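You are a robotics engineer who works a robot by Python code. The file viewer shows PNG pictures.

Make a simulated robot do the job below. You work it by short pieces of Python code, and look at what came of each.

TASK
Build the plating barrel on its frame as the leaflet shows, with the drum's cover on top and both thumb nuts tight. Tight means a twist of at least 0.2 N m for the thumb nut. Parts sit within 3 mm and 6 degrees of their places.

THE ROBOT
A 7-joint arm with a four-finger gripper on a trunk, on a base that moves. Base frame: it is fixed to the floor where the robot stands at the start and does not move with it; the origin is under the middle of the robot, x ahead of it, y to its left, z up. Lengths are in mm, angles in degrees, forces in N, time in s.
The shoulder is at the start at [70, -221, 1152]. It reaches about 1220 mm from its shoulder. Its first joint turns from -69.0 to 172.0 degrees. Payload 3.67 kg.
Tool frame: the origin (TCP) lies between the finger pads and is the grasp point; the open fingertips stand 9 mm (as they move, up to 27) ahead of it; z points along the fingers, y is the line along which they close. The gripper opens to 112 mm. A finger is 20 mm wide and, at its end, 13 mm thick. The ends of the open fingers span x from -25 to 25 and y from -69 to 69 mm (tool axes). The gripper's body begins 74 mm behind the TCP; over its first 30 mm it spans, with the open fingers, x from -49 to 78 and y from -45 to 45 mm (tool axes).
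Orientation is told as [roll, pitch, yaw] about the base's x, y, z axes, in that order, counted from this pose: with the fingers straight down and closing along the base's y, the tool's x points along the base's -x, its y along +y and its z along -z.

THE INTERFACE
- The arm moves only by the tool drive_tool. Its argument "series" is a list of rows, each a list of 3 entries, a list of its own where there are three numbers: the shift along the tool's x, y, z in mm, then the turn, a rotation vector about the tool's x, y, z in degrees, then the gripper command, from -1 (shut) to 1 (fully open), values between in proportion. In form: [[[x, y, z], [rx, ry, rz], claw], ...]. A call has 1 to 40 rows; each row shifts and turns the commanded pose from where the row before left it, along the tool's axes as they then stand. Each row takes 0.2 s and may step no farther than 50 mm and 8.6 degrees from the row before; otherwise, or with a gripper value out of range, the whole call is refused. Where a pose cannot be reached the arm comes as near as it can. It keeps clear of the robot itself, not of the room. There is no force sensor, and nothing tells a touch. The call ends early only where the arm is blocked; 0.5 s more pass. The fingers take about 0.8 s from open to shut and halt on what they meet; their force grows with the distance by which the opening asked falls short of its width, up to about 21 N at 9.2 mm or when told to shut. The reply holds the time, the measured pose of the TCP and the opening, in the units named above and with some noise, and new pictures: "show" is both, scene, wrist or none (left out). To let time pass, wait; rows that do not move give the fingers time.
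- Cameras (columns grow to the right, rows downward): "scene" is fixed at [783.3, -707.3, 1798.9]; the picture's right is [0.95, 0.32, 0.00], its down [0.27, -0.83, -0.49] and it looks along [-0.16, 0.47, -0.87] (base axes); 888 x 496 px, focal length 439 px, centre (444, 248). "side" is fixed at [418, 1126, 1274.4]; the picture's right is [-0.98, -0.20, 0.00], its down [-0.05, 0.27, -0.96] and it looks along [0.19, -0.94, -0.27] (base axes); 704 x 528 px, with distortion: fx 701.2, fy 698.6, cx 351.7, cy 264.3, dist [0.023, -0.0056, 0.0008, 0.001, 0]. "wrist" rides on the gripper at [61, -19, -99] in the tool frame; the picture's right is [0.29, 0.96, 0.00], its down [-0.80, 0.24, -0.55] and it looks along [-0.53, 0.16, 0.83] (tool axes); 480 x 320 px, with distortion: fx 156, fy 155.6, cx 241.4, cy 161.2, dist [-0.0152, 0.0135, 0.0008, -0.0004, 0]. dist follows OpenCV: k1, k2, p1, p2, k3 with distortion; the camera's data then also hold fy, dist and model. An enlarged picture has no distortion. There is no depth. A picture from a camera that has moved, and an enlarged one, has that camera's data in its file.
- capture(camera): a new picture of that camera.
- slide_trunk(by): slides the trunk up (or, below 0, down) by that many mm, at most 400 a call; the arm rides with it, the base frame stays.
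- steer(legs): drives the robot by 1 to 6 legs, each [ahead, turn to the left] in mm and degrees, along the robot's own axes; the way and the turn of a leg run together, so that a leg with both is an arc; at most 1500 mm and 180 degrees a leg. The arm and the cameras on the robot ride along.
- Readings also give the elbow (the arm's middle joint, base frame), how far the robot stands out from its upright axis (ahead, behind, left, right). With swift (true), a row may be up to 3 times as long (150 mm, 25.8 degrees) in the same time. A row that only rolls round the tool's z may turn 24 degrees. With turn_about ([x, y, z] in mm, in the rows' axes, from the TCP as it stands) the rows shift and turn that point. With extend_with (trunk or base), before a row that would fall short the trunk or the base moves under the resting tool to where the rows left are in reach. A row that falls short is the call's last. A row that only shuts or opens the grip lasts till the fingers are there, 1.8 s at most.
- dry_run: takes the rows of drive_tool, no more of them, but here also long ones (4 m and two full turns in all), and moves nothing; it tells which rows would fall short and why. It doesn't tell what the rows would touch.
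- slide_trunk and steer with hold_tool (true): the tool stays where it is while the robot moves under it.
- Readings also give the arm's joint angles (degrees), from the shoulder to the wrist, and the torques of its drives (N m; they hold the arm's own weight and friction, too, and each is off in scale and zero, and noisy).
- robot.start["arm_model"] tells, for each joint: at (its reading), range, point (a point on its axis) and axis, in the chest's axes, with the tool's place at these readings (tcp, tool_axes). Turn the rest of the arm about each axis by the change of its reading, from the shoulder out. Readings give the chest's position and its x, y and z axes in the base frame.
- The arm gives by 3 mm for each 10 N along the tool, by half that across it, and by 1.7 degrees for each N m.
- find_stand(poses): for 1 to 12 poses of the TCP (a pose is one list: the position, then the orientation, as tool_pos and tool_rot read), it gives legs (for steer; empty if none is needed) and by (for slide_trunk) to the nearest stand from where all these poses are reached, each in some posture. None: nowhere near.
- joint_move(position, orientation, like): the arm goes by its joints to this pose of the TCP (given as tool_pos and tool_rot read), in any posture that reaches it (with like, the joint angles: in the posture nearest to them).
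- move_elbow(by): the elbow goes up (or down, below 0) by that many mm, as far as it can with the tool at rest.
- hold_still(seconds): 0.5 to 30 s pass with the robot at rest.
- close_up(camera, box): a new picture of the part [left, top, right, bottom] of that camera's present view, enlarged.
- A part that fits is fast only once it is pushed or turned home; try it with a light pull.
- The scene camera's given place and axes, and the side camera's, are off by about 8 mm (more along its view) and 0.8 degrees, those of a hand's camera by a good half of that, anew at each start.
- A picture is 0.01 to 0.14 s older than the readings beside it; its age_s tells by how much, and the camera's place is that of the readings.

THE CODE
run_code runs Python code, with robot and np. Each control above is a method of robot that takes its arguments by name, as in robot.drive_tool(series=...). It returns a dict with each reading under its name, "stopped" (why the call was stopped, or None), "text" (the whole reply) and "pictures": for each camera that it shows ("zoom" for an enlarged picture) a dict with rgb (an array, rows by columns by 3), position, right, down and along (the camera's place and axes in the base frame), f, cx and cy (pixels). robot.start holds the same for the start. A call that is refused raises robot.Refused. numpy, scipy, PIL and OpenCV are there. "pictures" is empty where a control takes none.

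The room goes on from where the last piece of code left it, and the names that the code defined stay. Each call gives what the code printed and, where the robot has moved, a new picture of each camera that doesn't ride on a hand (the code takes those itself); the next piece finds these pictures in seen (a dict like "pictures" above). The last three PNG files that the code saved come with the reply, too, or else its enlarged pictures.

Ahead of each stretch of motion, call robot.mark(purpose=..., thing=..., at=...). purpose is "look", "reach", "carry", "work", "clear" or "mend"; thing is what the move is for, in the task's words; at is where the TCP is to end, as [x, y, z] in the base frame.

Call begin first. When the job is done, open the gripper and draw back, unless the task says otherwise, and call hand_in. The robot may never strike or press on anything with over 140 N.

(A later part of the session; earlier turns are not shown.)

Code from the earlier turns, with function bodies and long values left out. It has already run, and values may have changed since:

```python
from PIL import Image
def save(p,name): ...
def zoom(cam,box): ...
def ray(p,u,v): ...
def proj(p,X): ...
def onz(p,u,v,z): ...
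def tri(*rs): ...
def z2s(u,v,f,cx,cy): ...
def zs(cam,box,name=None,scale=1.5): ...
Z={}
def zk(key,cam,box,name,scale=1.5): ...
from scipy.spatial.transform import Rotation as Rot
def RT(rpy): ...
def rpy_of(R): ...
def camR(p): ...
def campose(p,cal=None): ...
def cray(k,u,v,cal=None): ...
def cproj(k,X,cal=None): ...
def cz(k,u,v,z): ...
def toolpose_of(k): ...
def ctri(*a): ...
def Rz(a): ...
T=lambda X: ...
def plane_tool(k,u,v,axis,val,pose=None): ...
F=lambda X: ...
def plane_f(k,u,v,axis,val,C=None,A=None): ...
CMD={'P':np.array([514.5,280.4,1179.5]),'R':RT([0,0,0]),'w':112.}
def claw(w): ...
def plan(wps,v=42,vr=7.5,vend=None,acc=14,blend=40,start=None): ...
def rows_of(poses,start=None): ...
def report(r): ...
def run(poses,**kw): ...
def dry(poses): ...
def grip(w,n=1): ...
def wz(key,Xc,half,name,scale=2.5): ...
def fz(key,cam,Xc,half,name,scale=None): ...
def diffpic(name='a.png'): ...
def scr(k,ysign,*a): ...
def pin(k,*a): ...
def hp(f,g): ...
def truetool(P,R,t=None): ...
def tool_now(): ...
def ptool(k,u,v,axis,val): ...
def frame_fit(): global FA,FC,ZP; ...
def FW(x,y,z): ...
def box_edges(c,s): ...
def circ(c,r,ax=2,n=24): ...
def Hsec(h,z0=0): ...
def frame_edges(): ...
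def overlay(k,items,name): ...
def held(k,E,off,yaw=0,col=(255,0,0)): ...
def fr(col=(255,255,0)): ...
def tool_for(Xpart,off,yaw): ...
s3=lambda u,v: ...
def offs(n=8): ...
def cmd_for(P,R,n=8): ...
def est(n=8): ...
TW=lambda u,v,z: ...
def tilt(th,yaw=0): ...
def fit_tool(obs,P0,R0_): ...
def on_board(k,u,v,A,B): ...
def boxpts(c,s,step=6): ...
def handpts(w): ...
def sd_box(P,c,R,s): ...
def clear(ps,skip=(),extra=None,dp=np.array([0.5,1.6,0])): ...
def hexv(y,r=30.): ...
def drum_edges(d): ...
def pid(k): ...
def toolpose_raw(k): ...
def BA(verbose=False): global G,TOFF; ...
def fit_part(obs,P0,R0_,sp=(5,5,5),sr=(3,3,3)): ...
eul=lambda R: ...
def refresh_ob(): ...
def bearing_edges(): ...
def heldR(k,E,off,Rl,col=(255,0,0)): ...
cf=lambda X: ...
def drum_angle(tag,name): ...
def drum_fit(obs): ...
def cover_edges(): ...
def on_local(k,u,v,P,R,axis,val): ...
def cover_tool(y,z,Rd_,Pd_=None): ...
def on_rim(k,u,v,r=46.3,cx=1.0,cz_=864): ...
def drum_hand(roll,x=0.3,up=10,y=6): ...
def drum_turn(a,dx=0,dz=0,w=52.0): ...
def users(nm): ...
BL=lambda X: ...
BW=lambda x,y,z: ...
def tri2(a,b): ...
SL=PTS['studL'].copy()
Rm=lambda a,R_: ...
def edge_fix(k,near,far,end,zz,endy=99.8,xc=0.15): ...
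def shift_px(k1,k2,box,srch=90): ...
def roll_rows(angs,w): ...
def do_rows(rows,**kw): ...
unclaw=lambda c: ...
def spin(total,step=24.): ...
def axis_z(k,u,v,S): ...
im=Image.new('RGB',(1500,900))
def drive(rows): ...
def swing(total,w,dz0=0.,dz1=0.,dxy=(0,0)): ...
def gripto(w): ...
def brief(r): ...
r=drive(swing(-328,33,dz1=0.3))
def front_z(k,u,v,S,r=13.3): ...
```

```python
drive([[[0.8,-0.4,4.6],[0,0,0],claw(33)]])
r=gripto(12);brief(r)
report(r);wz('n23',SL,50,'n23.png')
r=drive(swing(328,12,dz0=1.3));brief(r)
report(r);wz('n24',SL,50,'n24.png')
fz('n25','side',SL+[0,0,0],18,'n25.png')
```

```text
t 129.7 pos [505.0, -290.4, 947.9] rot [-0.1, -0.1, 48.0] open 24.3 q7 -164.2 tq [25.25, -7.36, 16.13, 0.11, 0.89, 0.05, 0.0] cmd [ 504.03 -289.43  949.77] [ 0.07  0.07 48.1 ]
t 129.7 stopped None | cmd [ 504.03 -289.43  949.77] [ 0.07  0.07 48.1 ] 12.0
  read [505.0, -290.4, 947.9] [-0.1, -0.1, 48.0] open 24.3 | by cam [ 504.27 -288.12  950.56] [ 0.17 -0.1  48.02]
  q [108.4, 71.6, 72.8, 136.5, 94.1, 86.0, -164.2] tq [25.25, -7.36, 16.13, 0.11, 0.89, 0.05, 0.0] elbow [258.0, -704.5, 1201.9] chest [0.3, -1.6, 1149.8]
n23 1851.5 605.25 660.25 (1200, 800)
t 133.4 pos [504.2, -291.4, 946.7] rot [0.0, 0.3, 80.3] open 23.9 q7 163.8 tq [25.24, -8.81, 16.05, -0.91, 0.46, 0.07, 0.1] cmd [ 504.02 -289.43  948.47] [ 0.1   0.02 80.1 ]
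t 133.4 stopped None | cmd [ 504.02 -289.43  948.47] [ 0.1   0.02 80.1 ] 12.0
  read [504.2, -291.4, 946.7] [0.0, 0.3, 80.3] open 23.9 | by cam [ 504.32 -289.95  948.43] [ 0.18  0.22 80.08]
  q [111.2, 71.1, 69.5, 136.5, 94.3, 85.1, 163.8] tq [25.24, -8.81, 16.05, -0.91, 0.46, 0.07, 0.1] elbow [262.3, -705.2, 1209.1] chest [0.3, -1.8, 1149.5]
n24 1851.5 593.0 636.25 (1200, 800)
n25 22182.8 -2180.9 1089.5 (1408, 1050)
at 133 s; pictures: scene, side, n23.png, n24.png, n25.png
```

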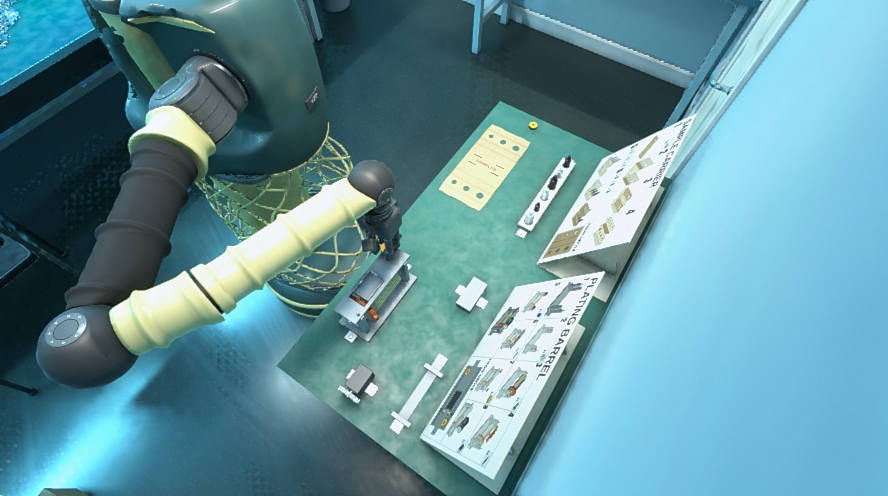

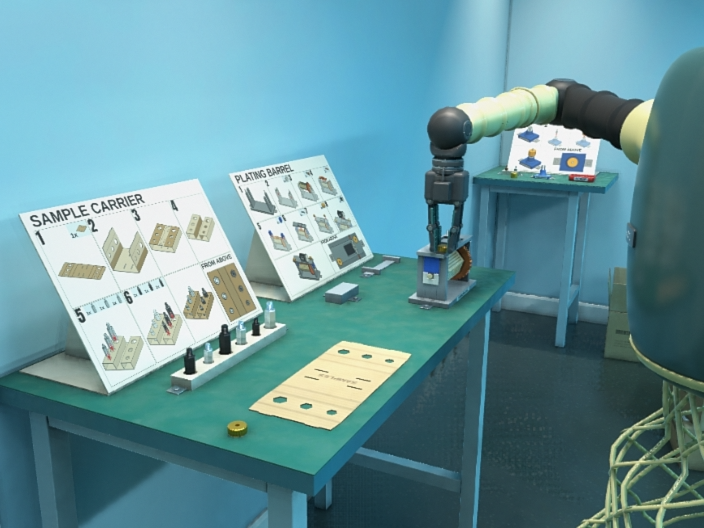

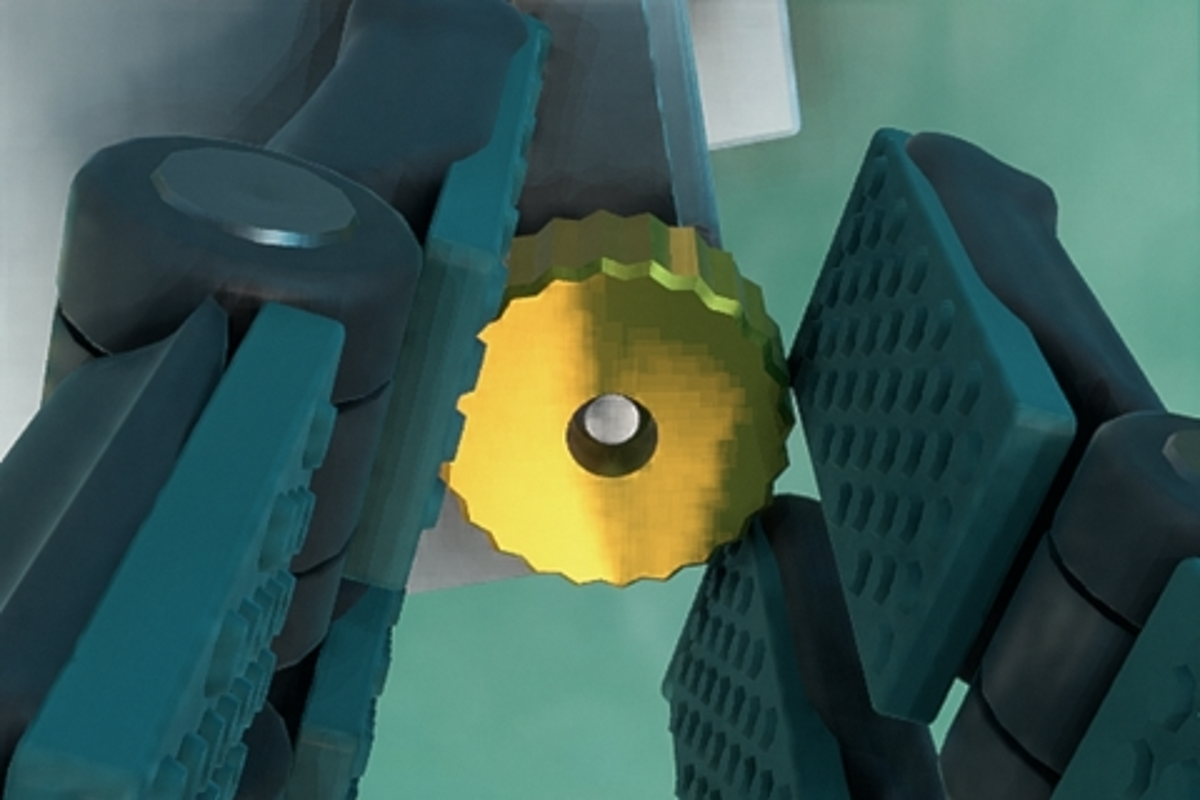

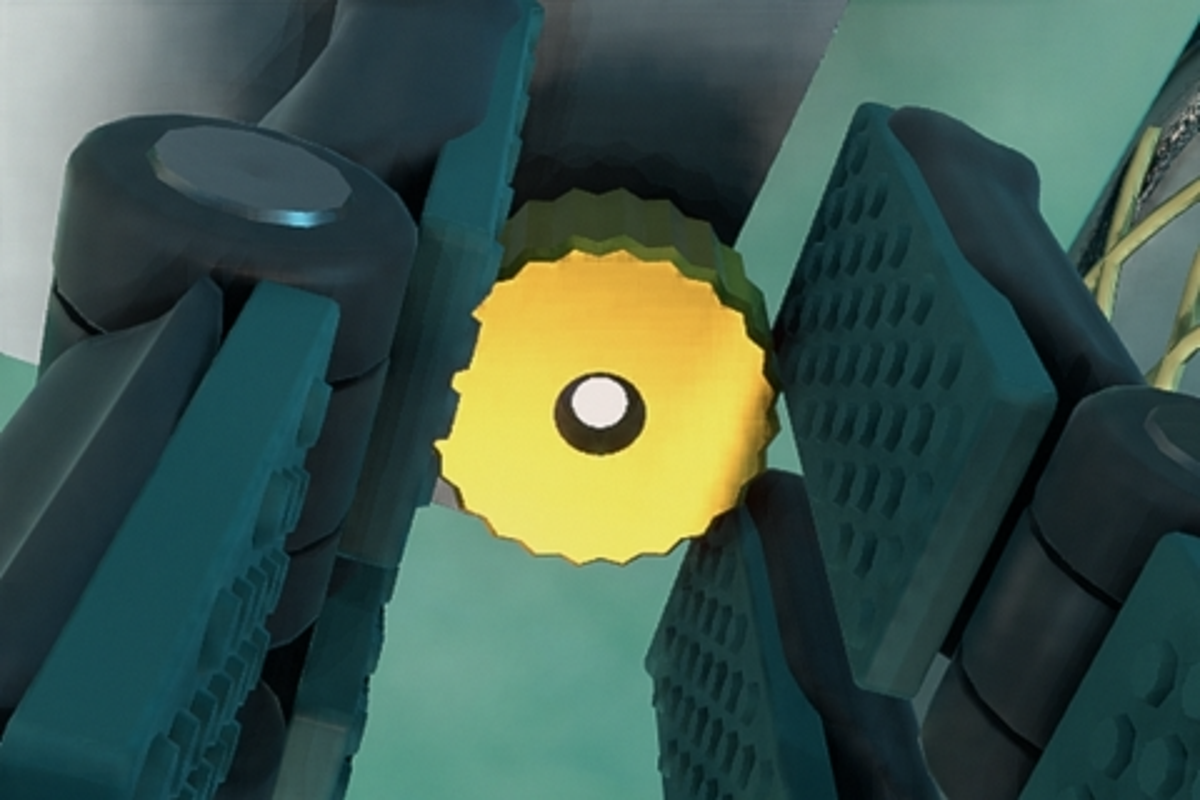

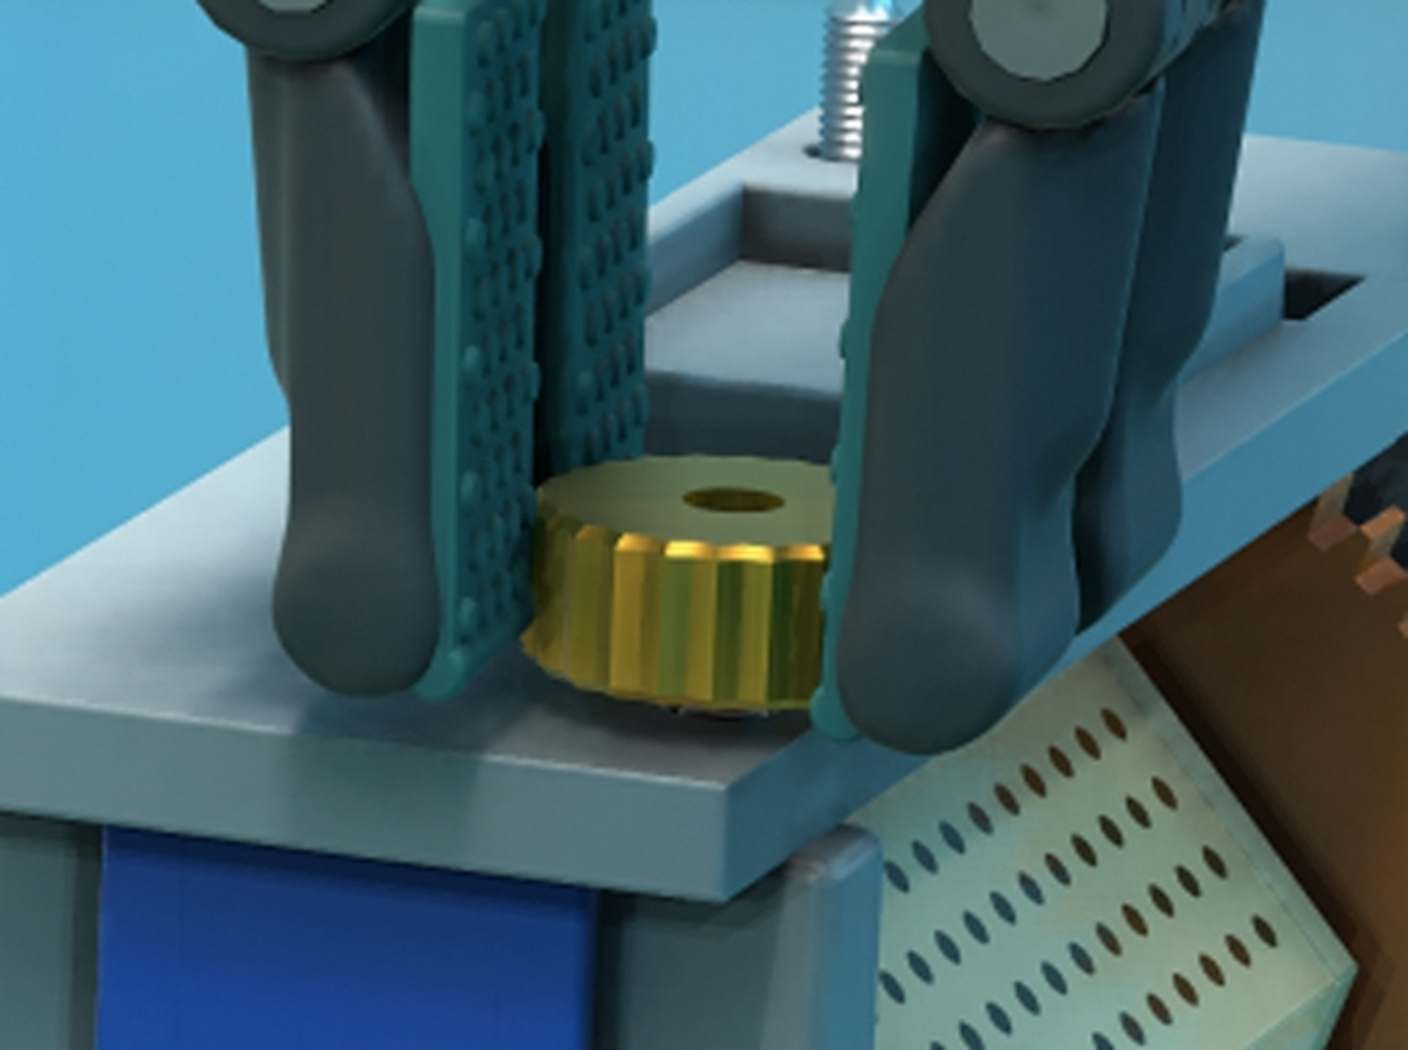

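```python
def cycle(back,fwd,dz1=-0.1,dz0=1.0,wo=33):
    gripto(wo);r=drive(swing(-back,wo,dz1=dz1));gripto(12)
    r=drive(swing(fwd,12,dz0=dz0));brief(r);return r
r=cycle(331,334,dz1=-0.4)
fz('n26','side',SL+[0,0,0],18,'n26.png')
r=cycle(334,334)
report(r);fz('n27','side',SL+[0,0,0],18,'n27.png')
wz('n28',SL,50,'n28.png')
```

```text
t 141.7 pos [504.4, -291.7, 947.1] rot [-0.2, 0.1, 77.2] open 23.8 q7 166.9 tq [26.33, -8.15, 17.29, -0.62, 0.66, -0.08, 0.0] cmd [ 504.02 -289.43  947.87] [ 0.1   0.03 77.1 ]
n26 22182.8 -2180.9 1089.5 (1408, 1050)
t 150.5 pos [504.3, -289.4, 945.6] rot [0.0, 0.0, 77.1] open 23.1 q7 166.7 tq [26.49, -9.6, 17.35, -0.32, 0.63, 0.03, 0.03] cmd [ 504.02 -289.43  946.97] [ 0.1   0.03 77.1 ]
t 150.5 stopped None | cmd [ 504.02 -289.43  946.97] [ 0.1   0.03 77.1 ] 12.0
  read [504.3, -289.4, 945.6] [0.0, 0.0, 77.1] open 23.1 | by cam [ 503.06 -289.69  946.14] [ 0.27  0.05 77.16]
  q [111.0, 71.2, 69.1, 136.4, 94.0, 84.6, 166.7] tq [26.49, -9.6, 17.35, -0.32, 0.63, 0.03, 0.03] elbow [264.1, -702.1, 1208.3] chest [0.6, -1.5, 1151.1]
n27 22182.8 -2180.9 1089.5 (1408, 1050)
n28 1851.5 617.0 623.75 (1200, 800)
at 150 s; pictures: scene, side, n26.png, n27.png, n28.png
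```

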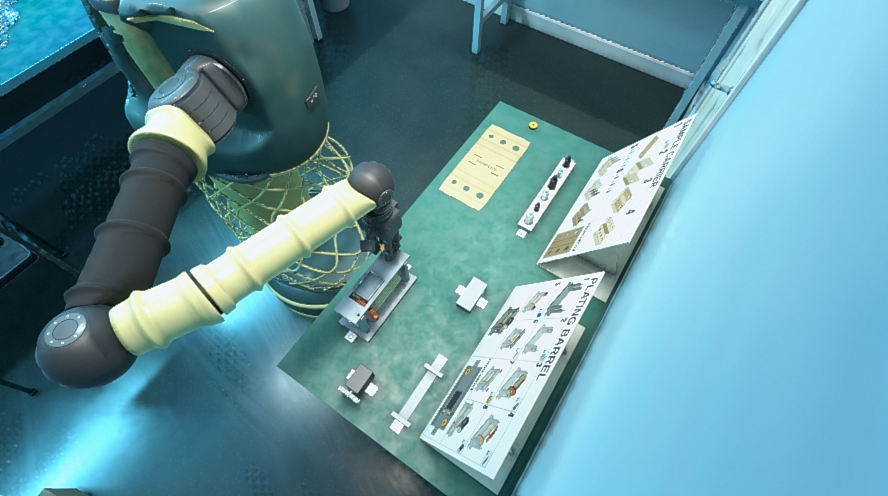

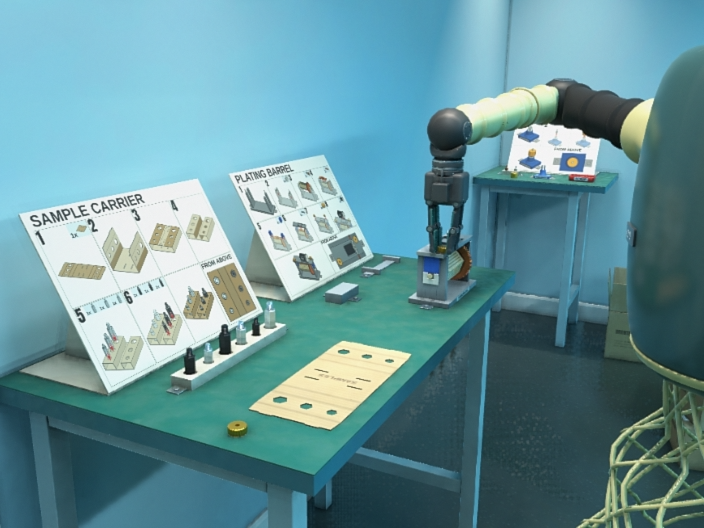

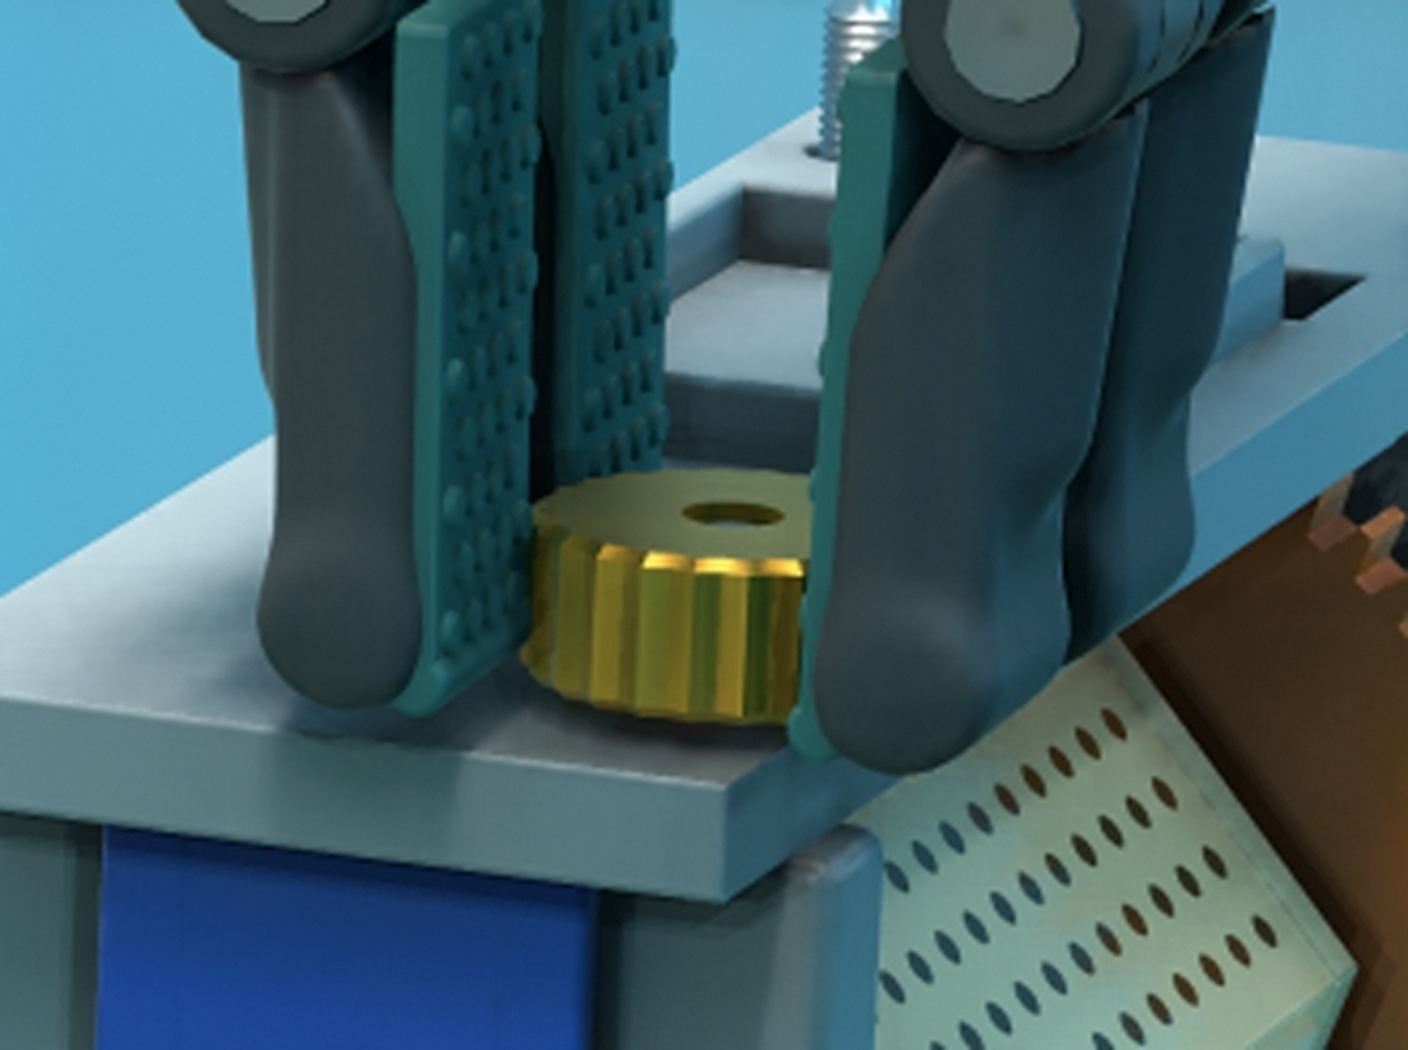

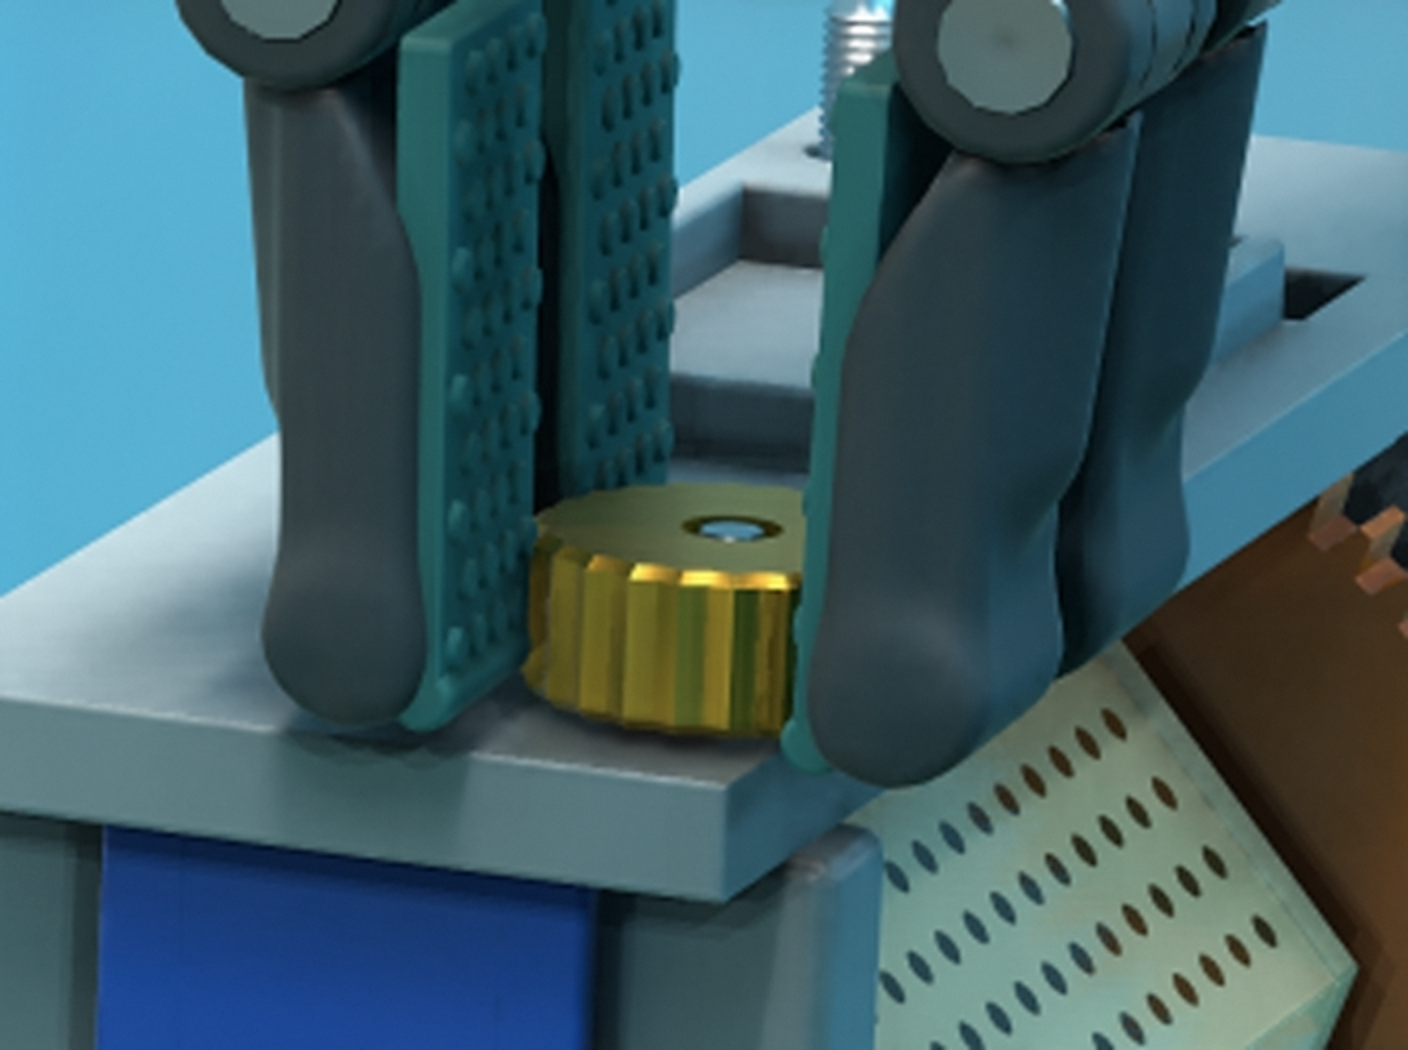

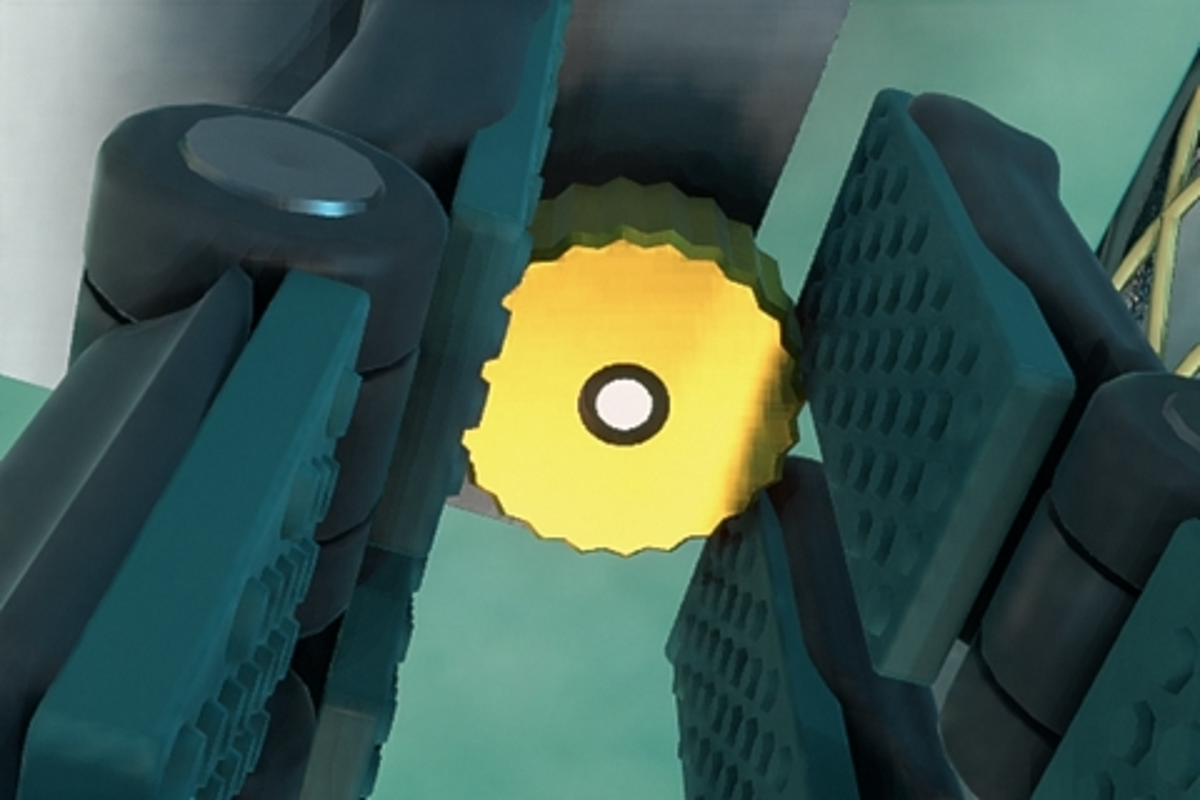

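```python
gripto(33);r=drive(swing(-334,33,dz1=-0.1));gripto(12)
r=drive(swing(280,12,dz0=0.9));brief(r)
fz('n29','side',SL+[0,0,0],18,'n29.png')
if abs(r['joint torques'][6])<0.15:
    r=drive(swing(54,12));brief(r)
    fz('n30','side',SL+[0,0,0],18,'n30.png')
report(r);wz('n31',SL,50,'n31.png')
```

```text
t 158.5 pos [504.6, -289.7, 946.0] rot [0.4, 0.2, 130.9] open 23.9 q7 113.1 tq [23.72, -9.64, 15.25, 0.89, 0.82, -0.55, 0.16] cmd [ 504.02 -289.43  946.17] [  0.08  -0.06 131.1 ]
n29 22182.8 -2180.9 1089.5 (1408, 1050)
t 158.5 stopped None | cmd [ 504.02 -289.43  946.17] [  0.08  -0.06 131.1 ] 12.0
  read [504.6, -289.7, 946.0] [0.4, 0.2, 130.9] open 23.9 | by cam [ 505.11 -289.63  946.16] [  0.35   0.15 130.9 ]
  q [110.0, 71.1, 70.2, 136.4, 93.8, 85.2, 113.1] tq [23.72, -9.64, 15.25, 0.89, 0.82, -0.55, 0.16] elbow [263.1, -702.6, 1206.9] chest [0.6, -1.3, 1151.4]
n31 1865.75 592.75 619.75 (1200, 800)
at 159 s; pictures: scene, side, n29.png, n31.png
```

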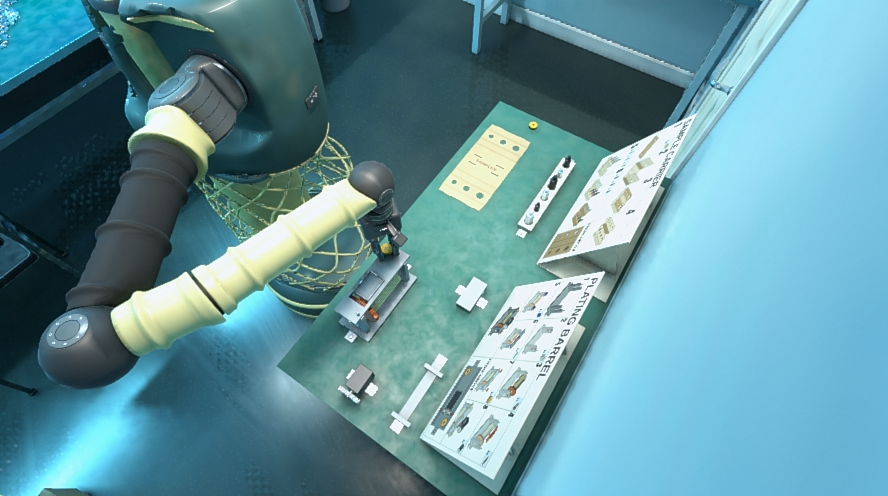

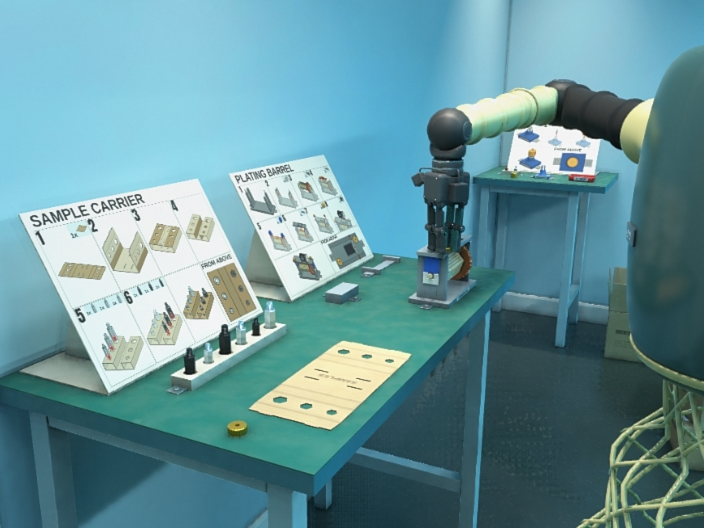

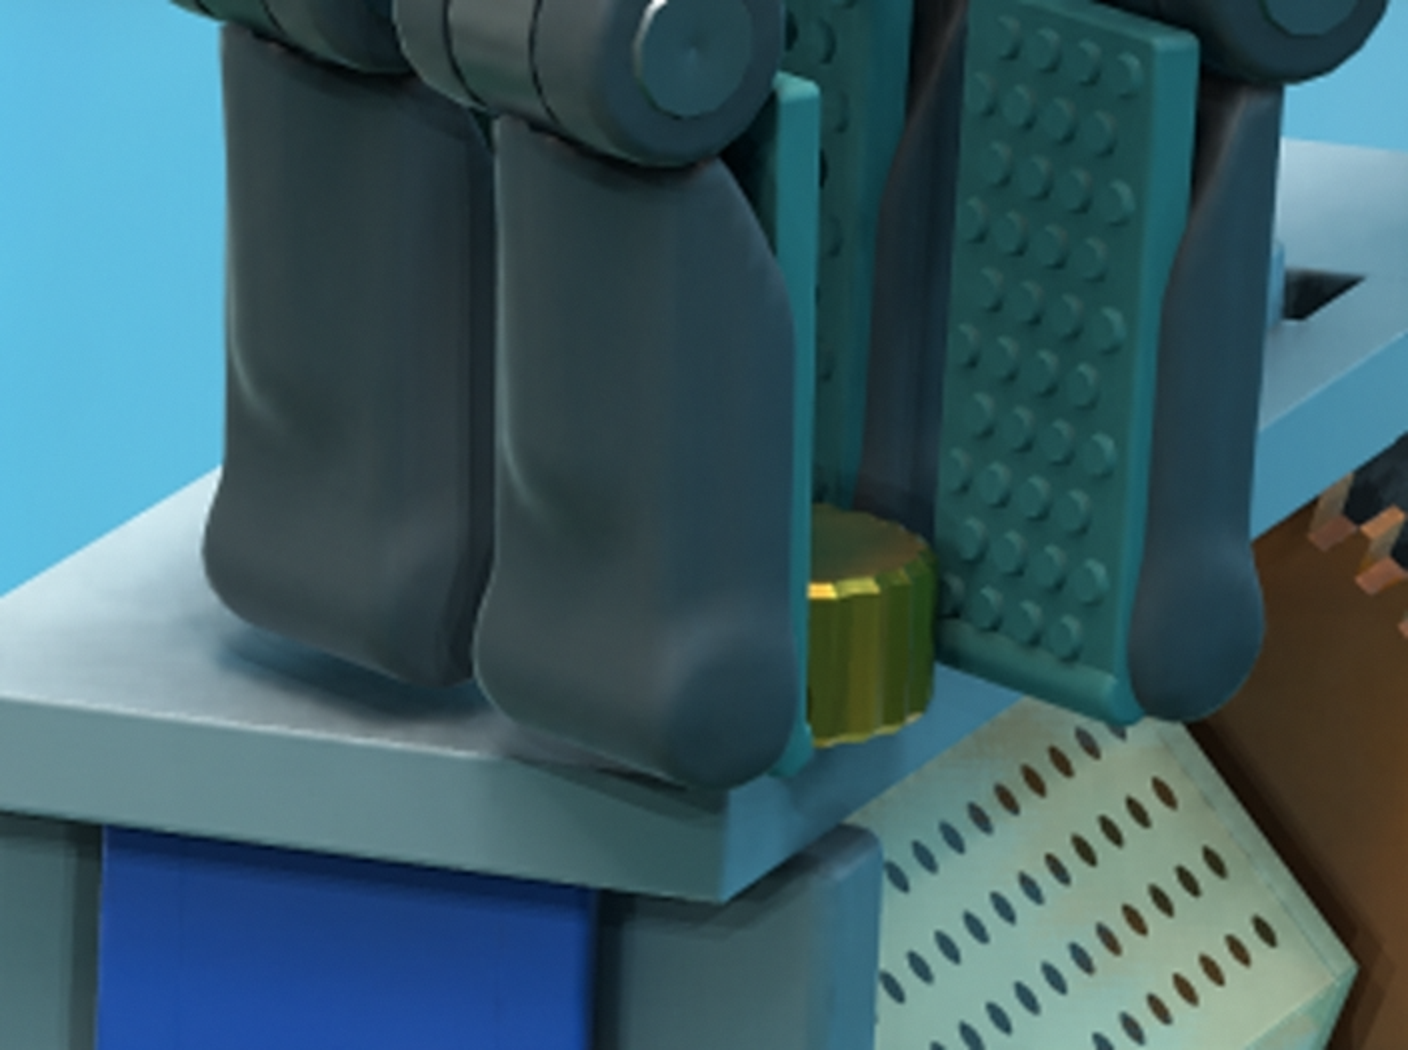

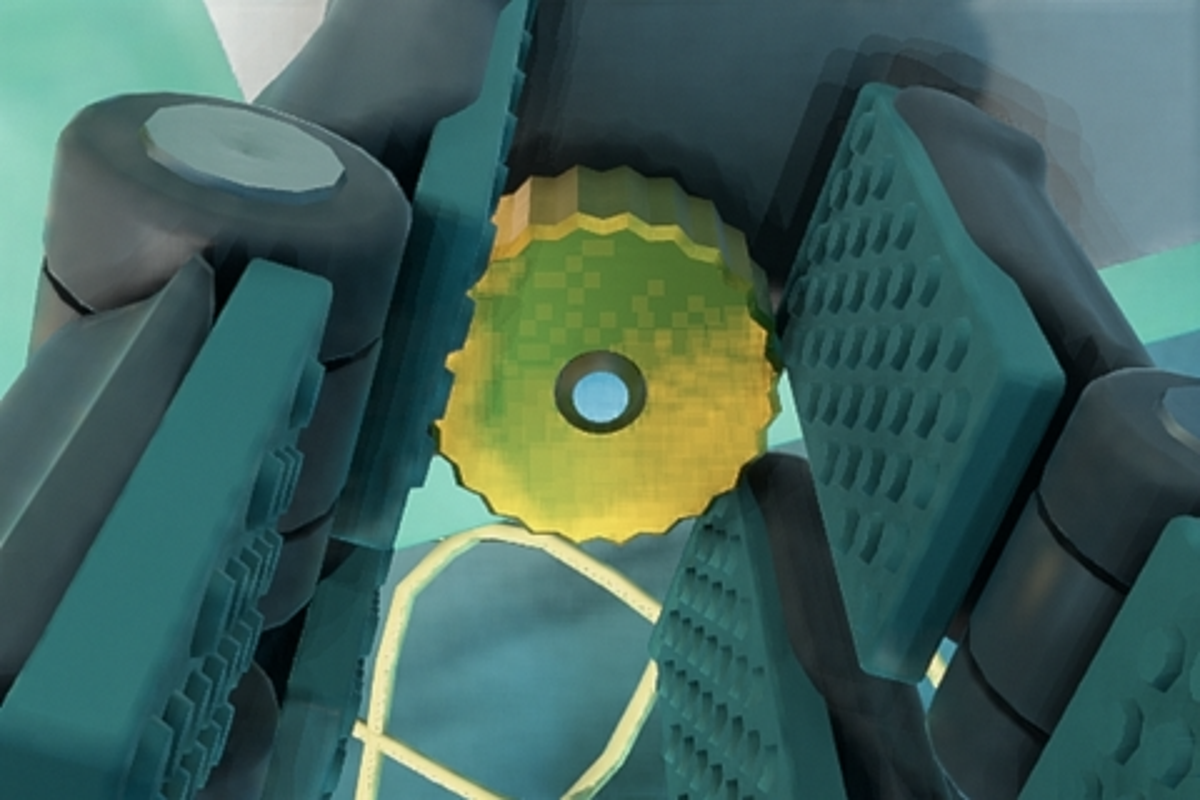

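```python
def tq7(n=6):
    v=[]
    for i in range(n):
        c=robot.capture(camera='wrist')
        if 'joint torques' not in c: print(c.keys());return None
        v.append(c['joint torques'][6])
    return np.round(np.mean(v),3),v,c['time']
print(tq7())
r=drive(roll_rows([10,10],12));brief(r);print(tq7())
report(r);wz('n32',SL,50,'n32.png')
```

```text
dict_keys(['stopped', 'text', 'taken', 'pictures'])
None
t 159.3 pos [505.8, -290.9, 945.7] rot [0.5, 0.2, 110.9] open 23.9 q7 133.1 tq [25.44, -8.18, 16.31, -1.16, 0.23, -0.68, -0.06] cmd [ 504.02 -289.43  946.17] [  0.1   -0.03 111.1 ]
dict_keys(['stopped', 'text', 'taken', 'pictures'])
None
t 159.3 stopped None | cmd [ 504.02 -289.43  946.17] [  0.1   -0.03 111.1 ] 12.0
  read [505.8, -290.9, 945.7] [0.5, 0.2, 110.9] open 23.9 | by cam [ 503.92 -290.12  946.05] [  0.49   0.2  110.91]
  q [110.8, 70.9, 69.2, 136.3, 94.0, 84.9, 133.1] tq [25.44, -8.18, 16.31, -1.16, 0.23, -0.68, -0.06] elbow [266.2, -703.5, 1213.0] chest [0.4, -1.3, 1151.2]
n32 1851.5 605.25 623.75 (1200, 800)
at 159 s; pictures: scene, side, n32.png
```

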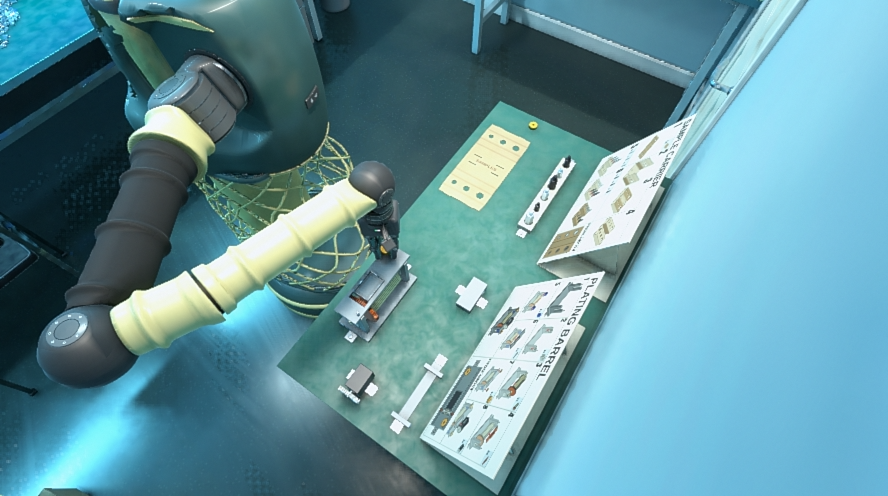

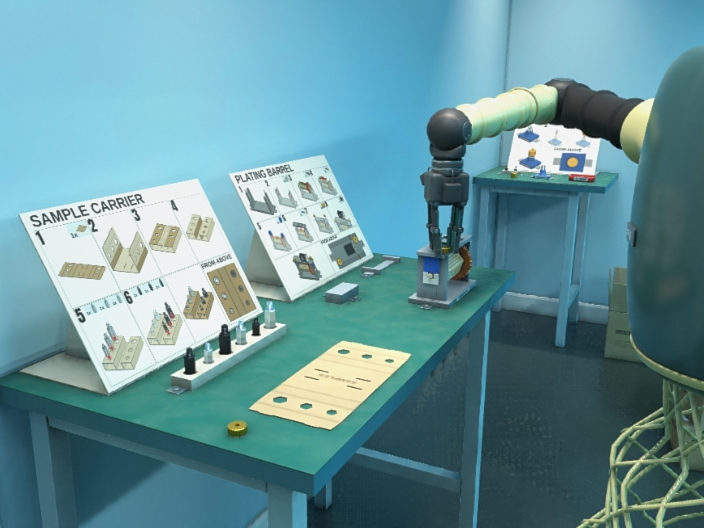

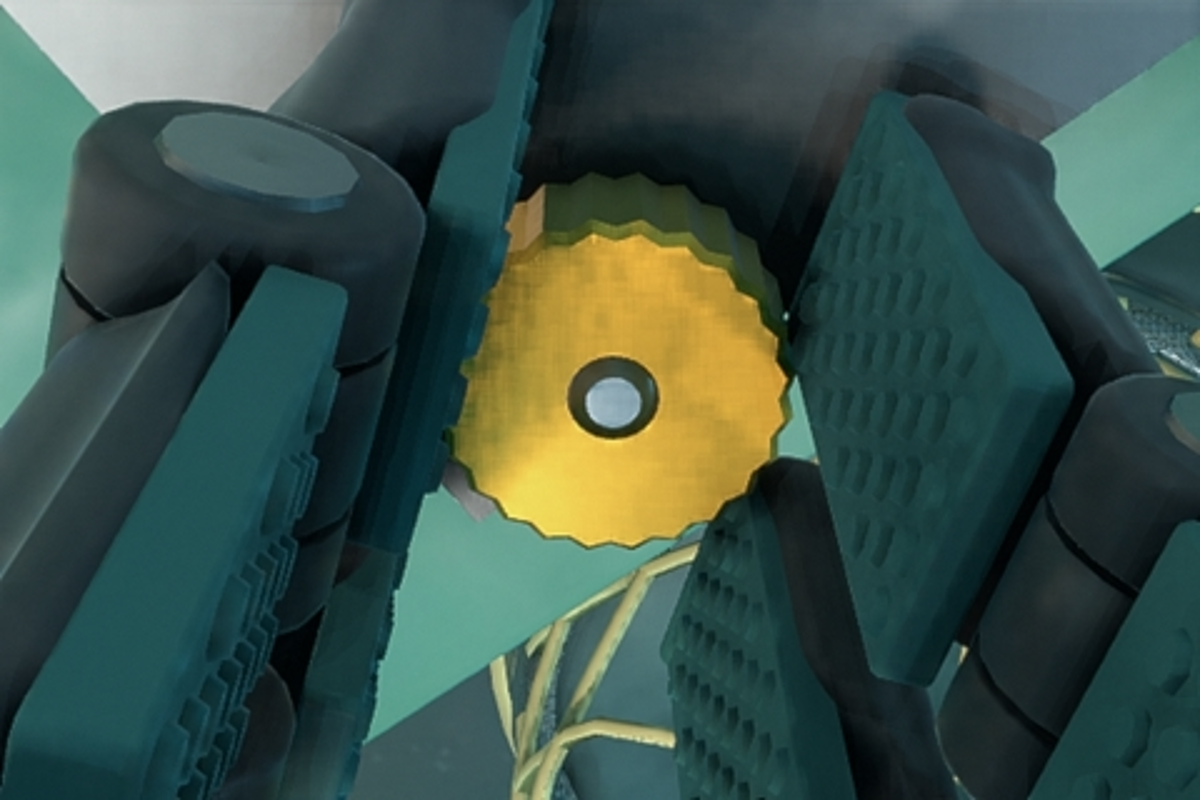

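```python
r=drive(roll_rows([11,12,11],12));brief(r)
def nutpic(key):
    z=zk(key,'wrist',[215,105,275,145],key+'.png',2.5);return z
nutpic('n33')
if abs(r['joint torques'][6])<0.2:
    gripto(33);r=drive(swing(-225,33,dz1=-0.2));r=gripto(12);brief(r);report(r)
    nutpic('n34')
    r=drive(swing(70,12,dz0=0.3));brief(r);report(r)
    nutpic('n35')
```

```text
t 160.2 pos [505.7, -291.1, 945.5] rot [0.1, 0.1, 77.2] open 23.9 q7 166.7 tq [25.18, -8.44, 16.48, -0.02, 0.96, -0.06, -0.02] cmd [ 504.02 -289.43  946.17] [ 0.1   0.03 77.1 ]
n33 3097.25 528.25 1123.25 (1200, 800)
t 164.1 pos [505.5, -290.6, 945.3] rot [0.0, 0.0, -57.7] open 23.3 q7 -58.2 tq [24.63, -7.97, 16.9, 0.7, 0.98, -0.47, 0.07] cmd [ 504.02 -289.43  946.37] [ -0.09   0.05 -57.9 ]
t 164.1 stopped None | cmd [ 504.02 -289.43  946.37] [ -0.09   0.05 -57.9 ] 12.0
  read [505.5, -290.6, 945.3] [0.0, 0.0, -57.7] open 23.3 | by cam [ 504.93 -289.26  946.47] [  0.17  -0.01 -57.81]
  q [107.7, 71.5, 72.0, 136.5, 93.0, 85.3, -58.2] tq [24.63, -7.97, 16.9, 0.7, 0.98, -0.47, 0.07] elbow [261.2, -701.6, 1204.6] chest [-0.6, -1.4, 1155.2]
n34 3097.25 528.25 1123.25 (1200, 800)
t 165.4 pos [505.7, -290.6, 945.1] rot [0.0, -0.1, -127.7] open 23.3 q7 11.6 tq [24.37, -8.68, 16.38, -0.61, 0.46, -0.01, 0.03] cmd [ 504.02 -289.43  946.07] [  -0.08   -0.07 -127.9 ]
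t 165.4 stopped None | cmd [ 504.02 -289.43  946.07] [  -0.08   -0.07 -127.9 ] 12.0
  read [505.7, -290.6, 945.1] [0.0, -0.1, -127.7] open 23.3 | by cam [ 506.31 -290.    946.97] [   0.21    0.   -127.7 ]
  q [109.3, 71.3, 71.0, 136.5, 93.7, 85.3, 11.6] tq [24.37, -8.68, 16.38, -0.61, 0.46, -0.01, 0.03] elbow [262.3, -703.2, 1208.3] chest [-0.7, -1.2, 1149.5]
n35 3097.25 528.25 1123.25 (1200, 800)
at 165 s; pictures: scene, side, n33.png, n34.png, n35.png
```

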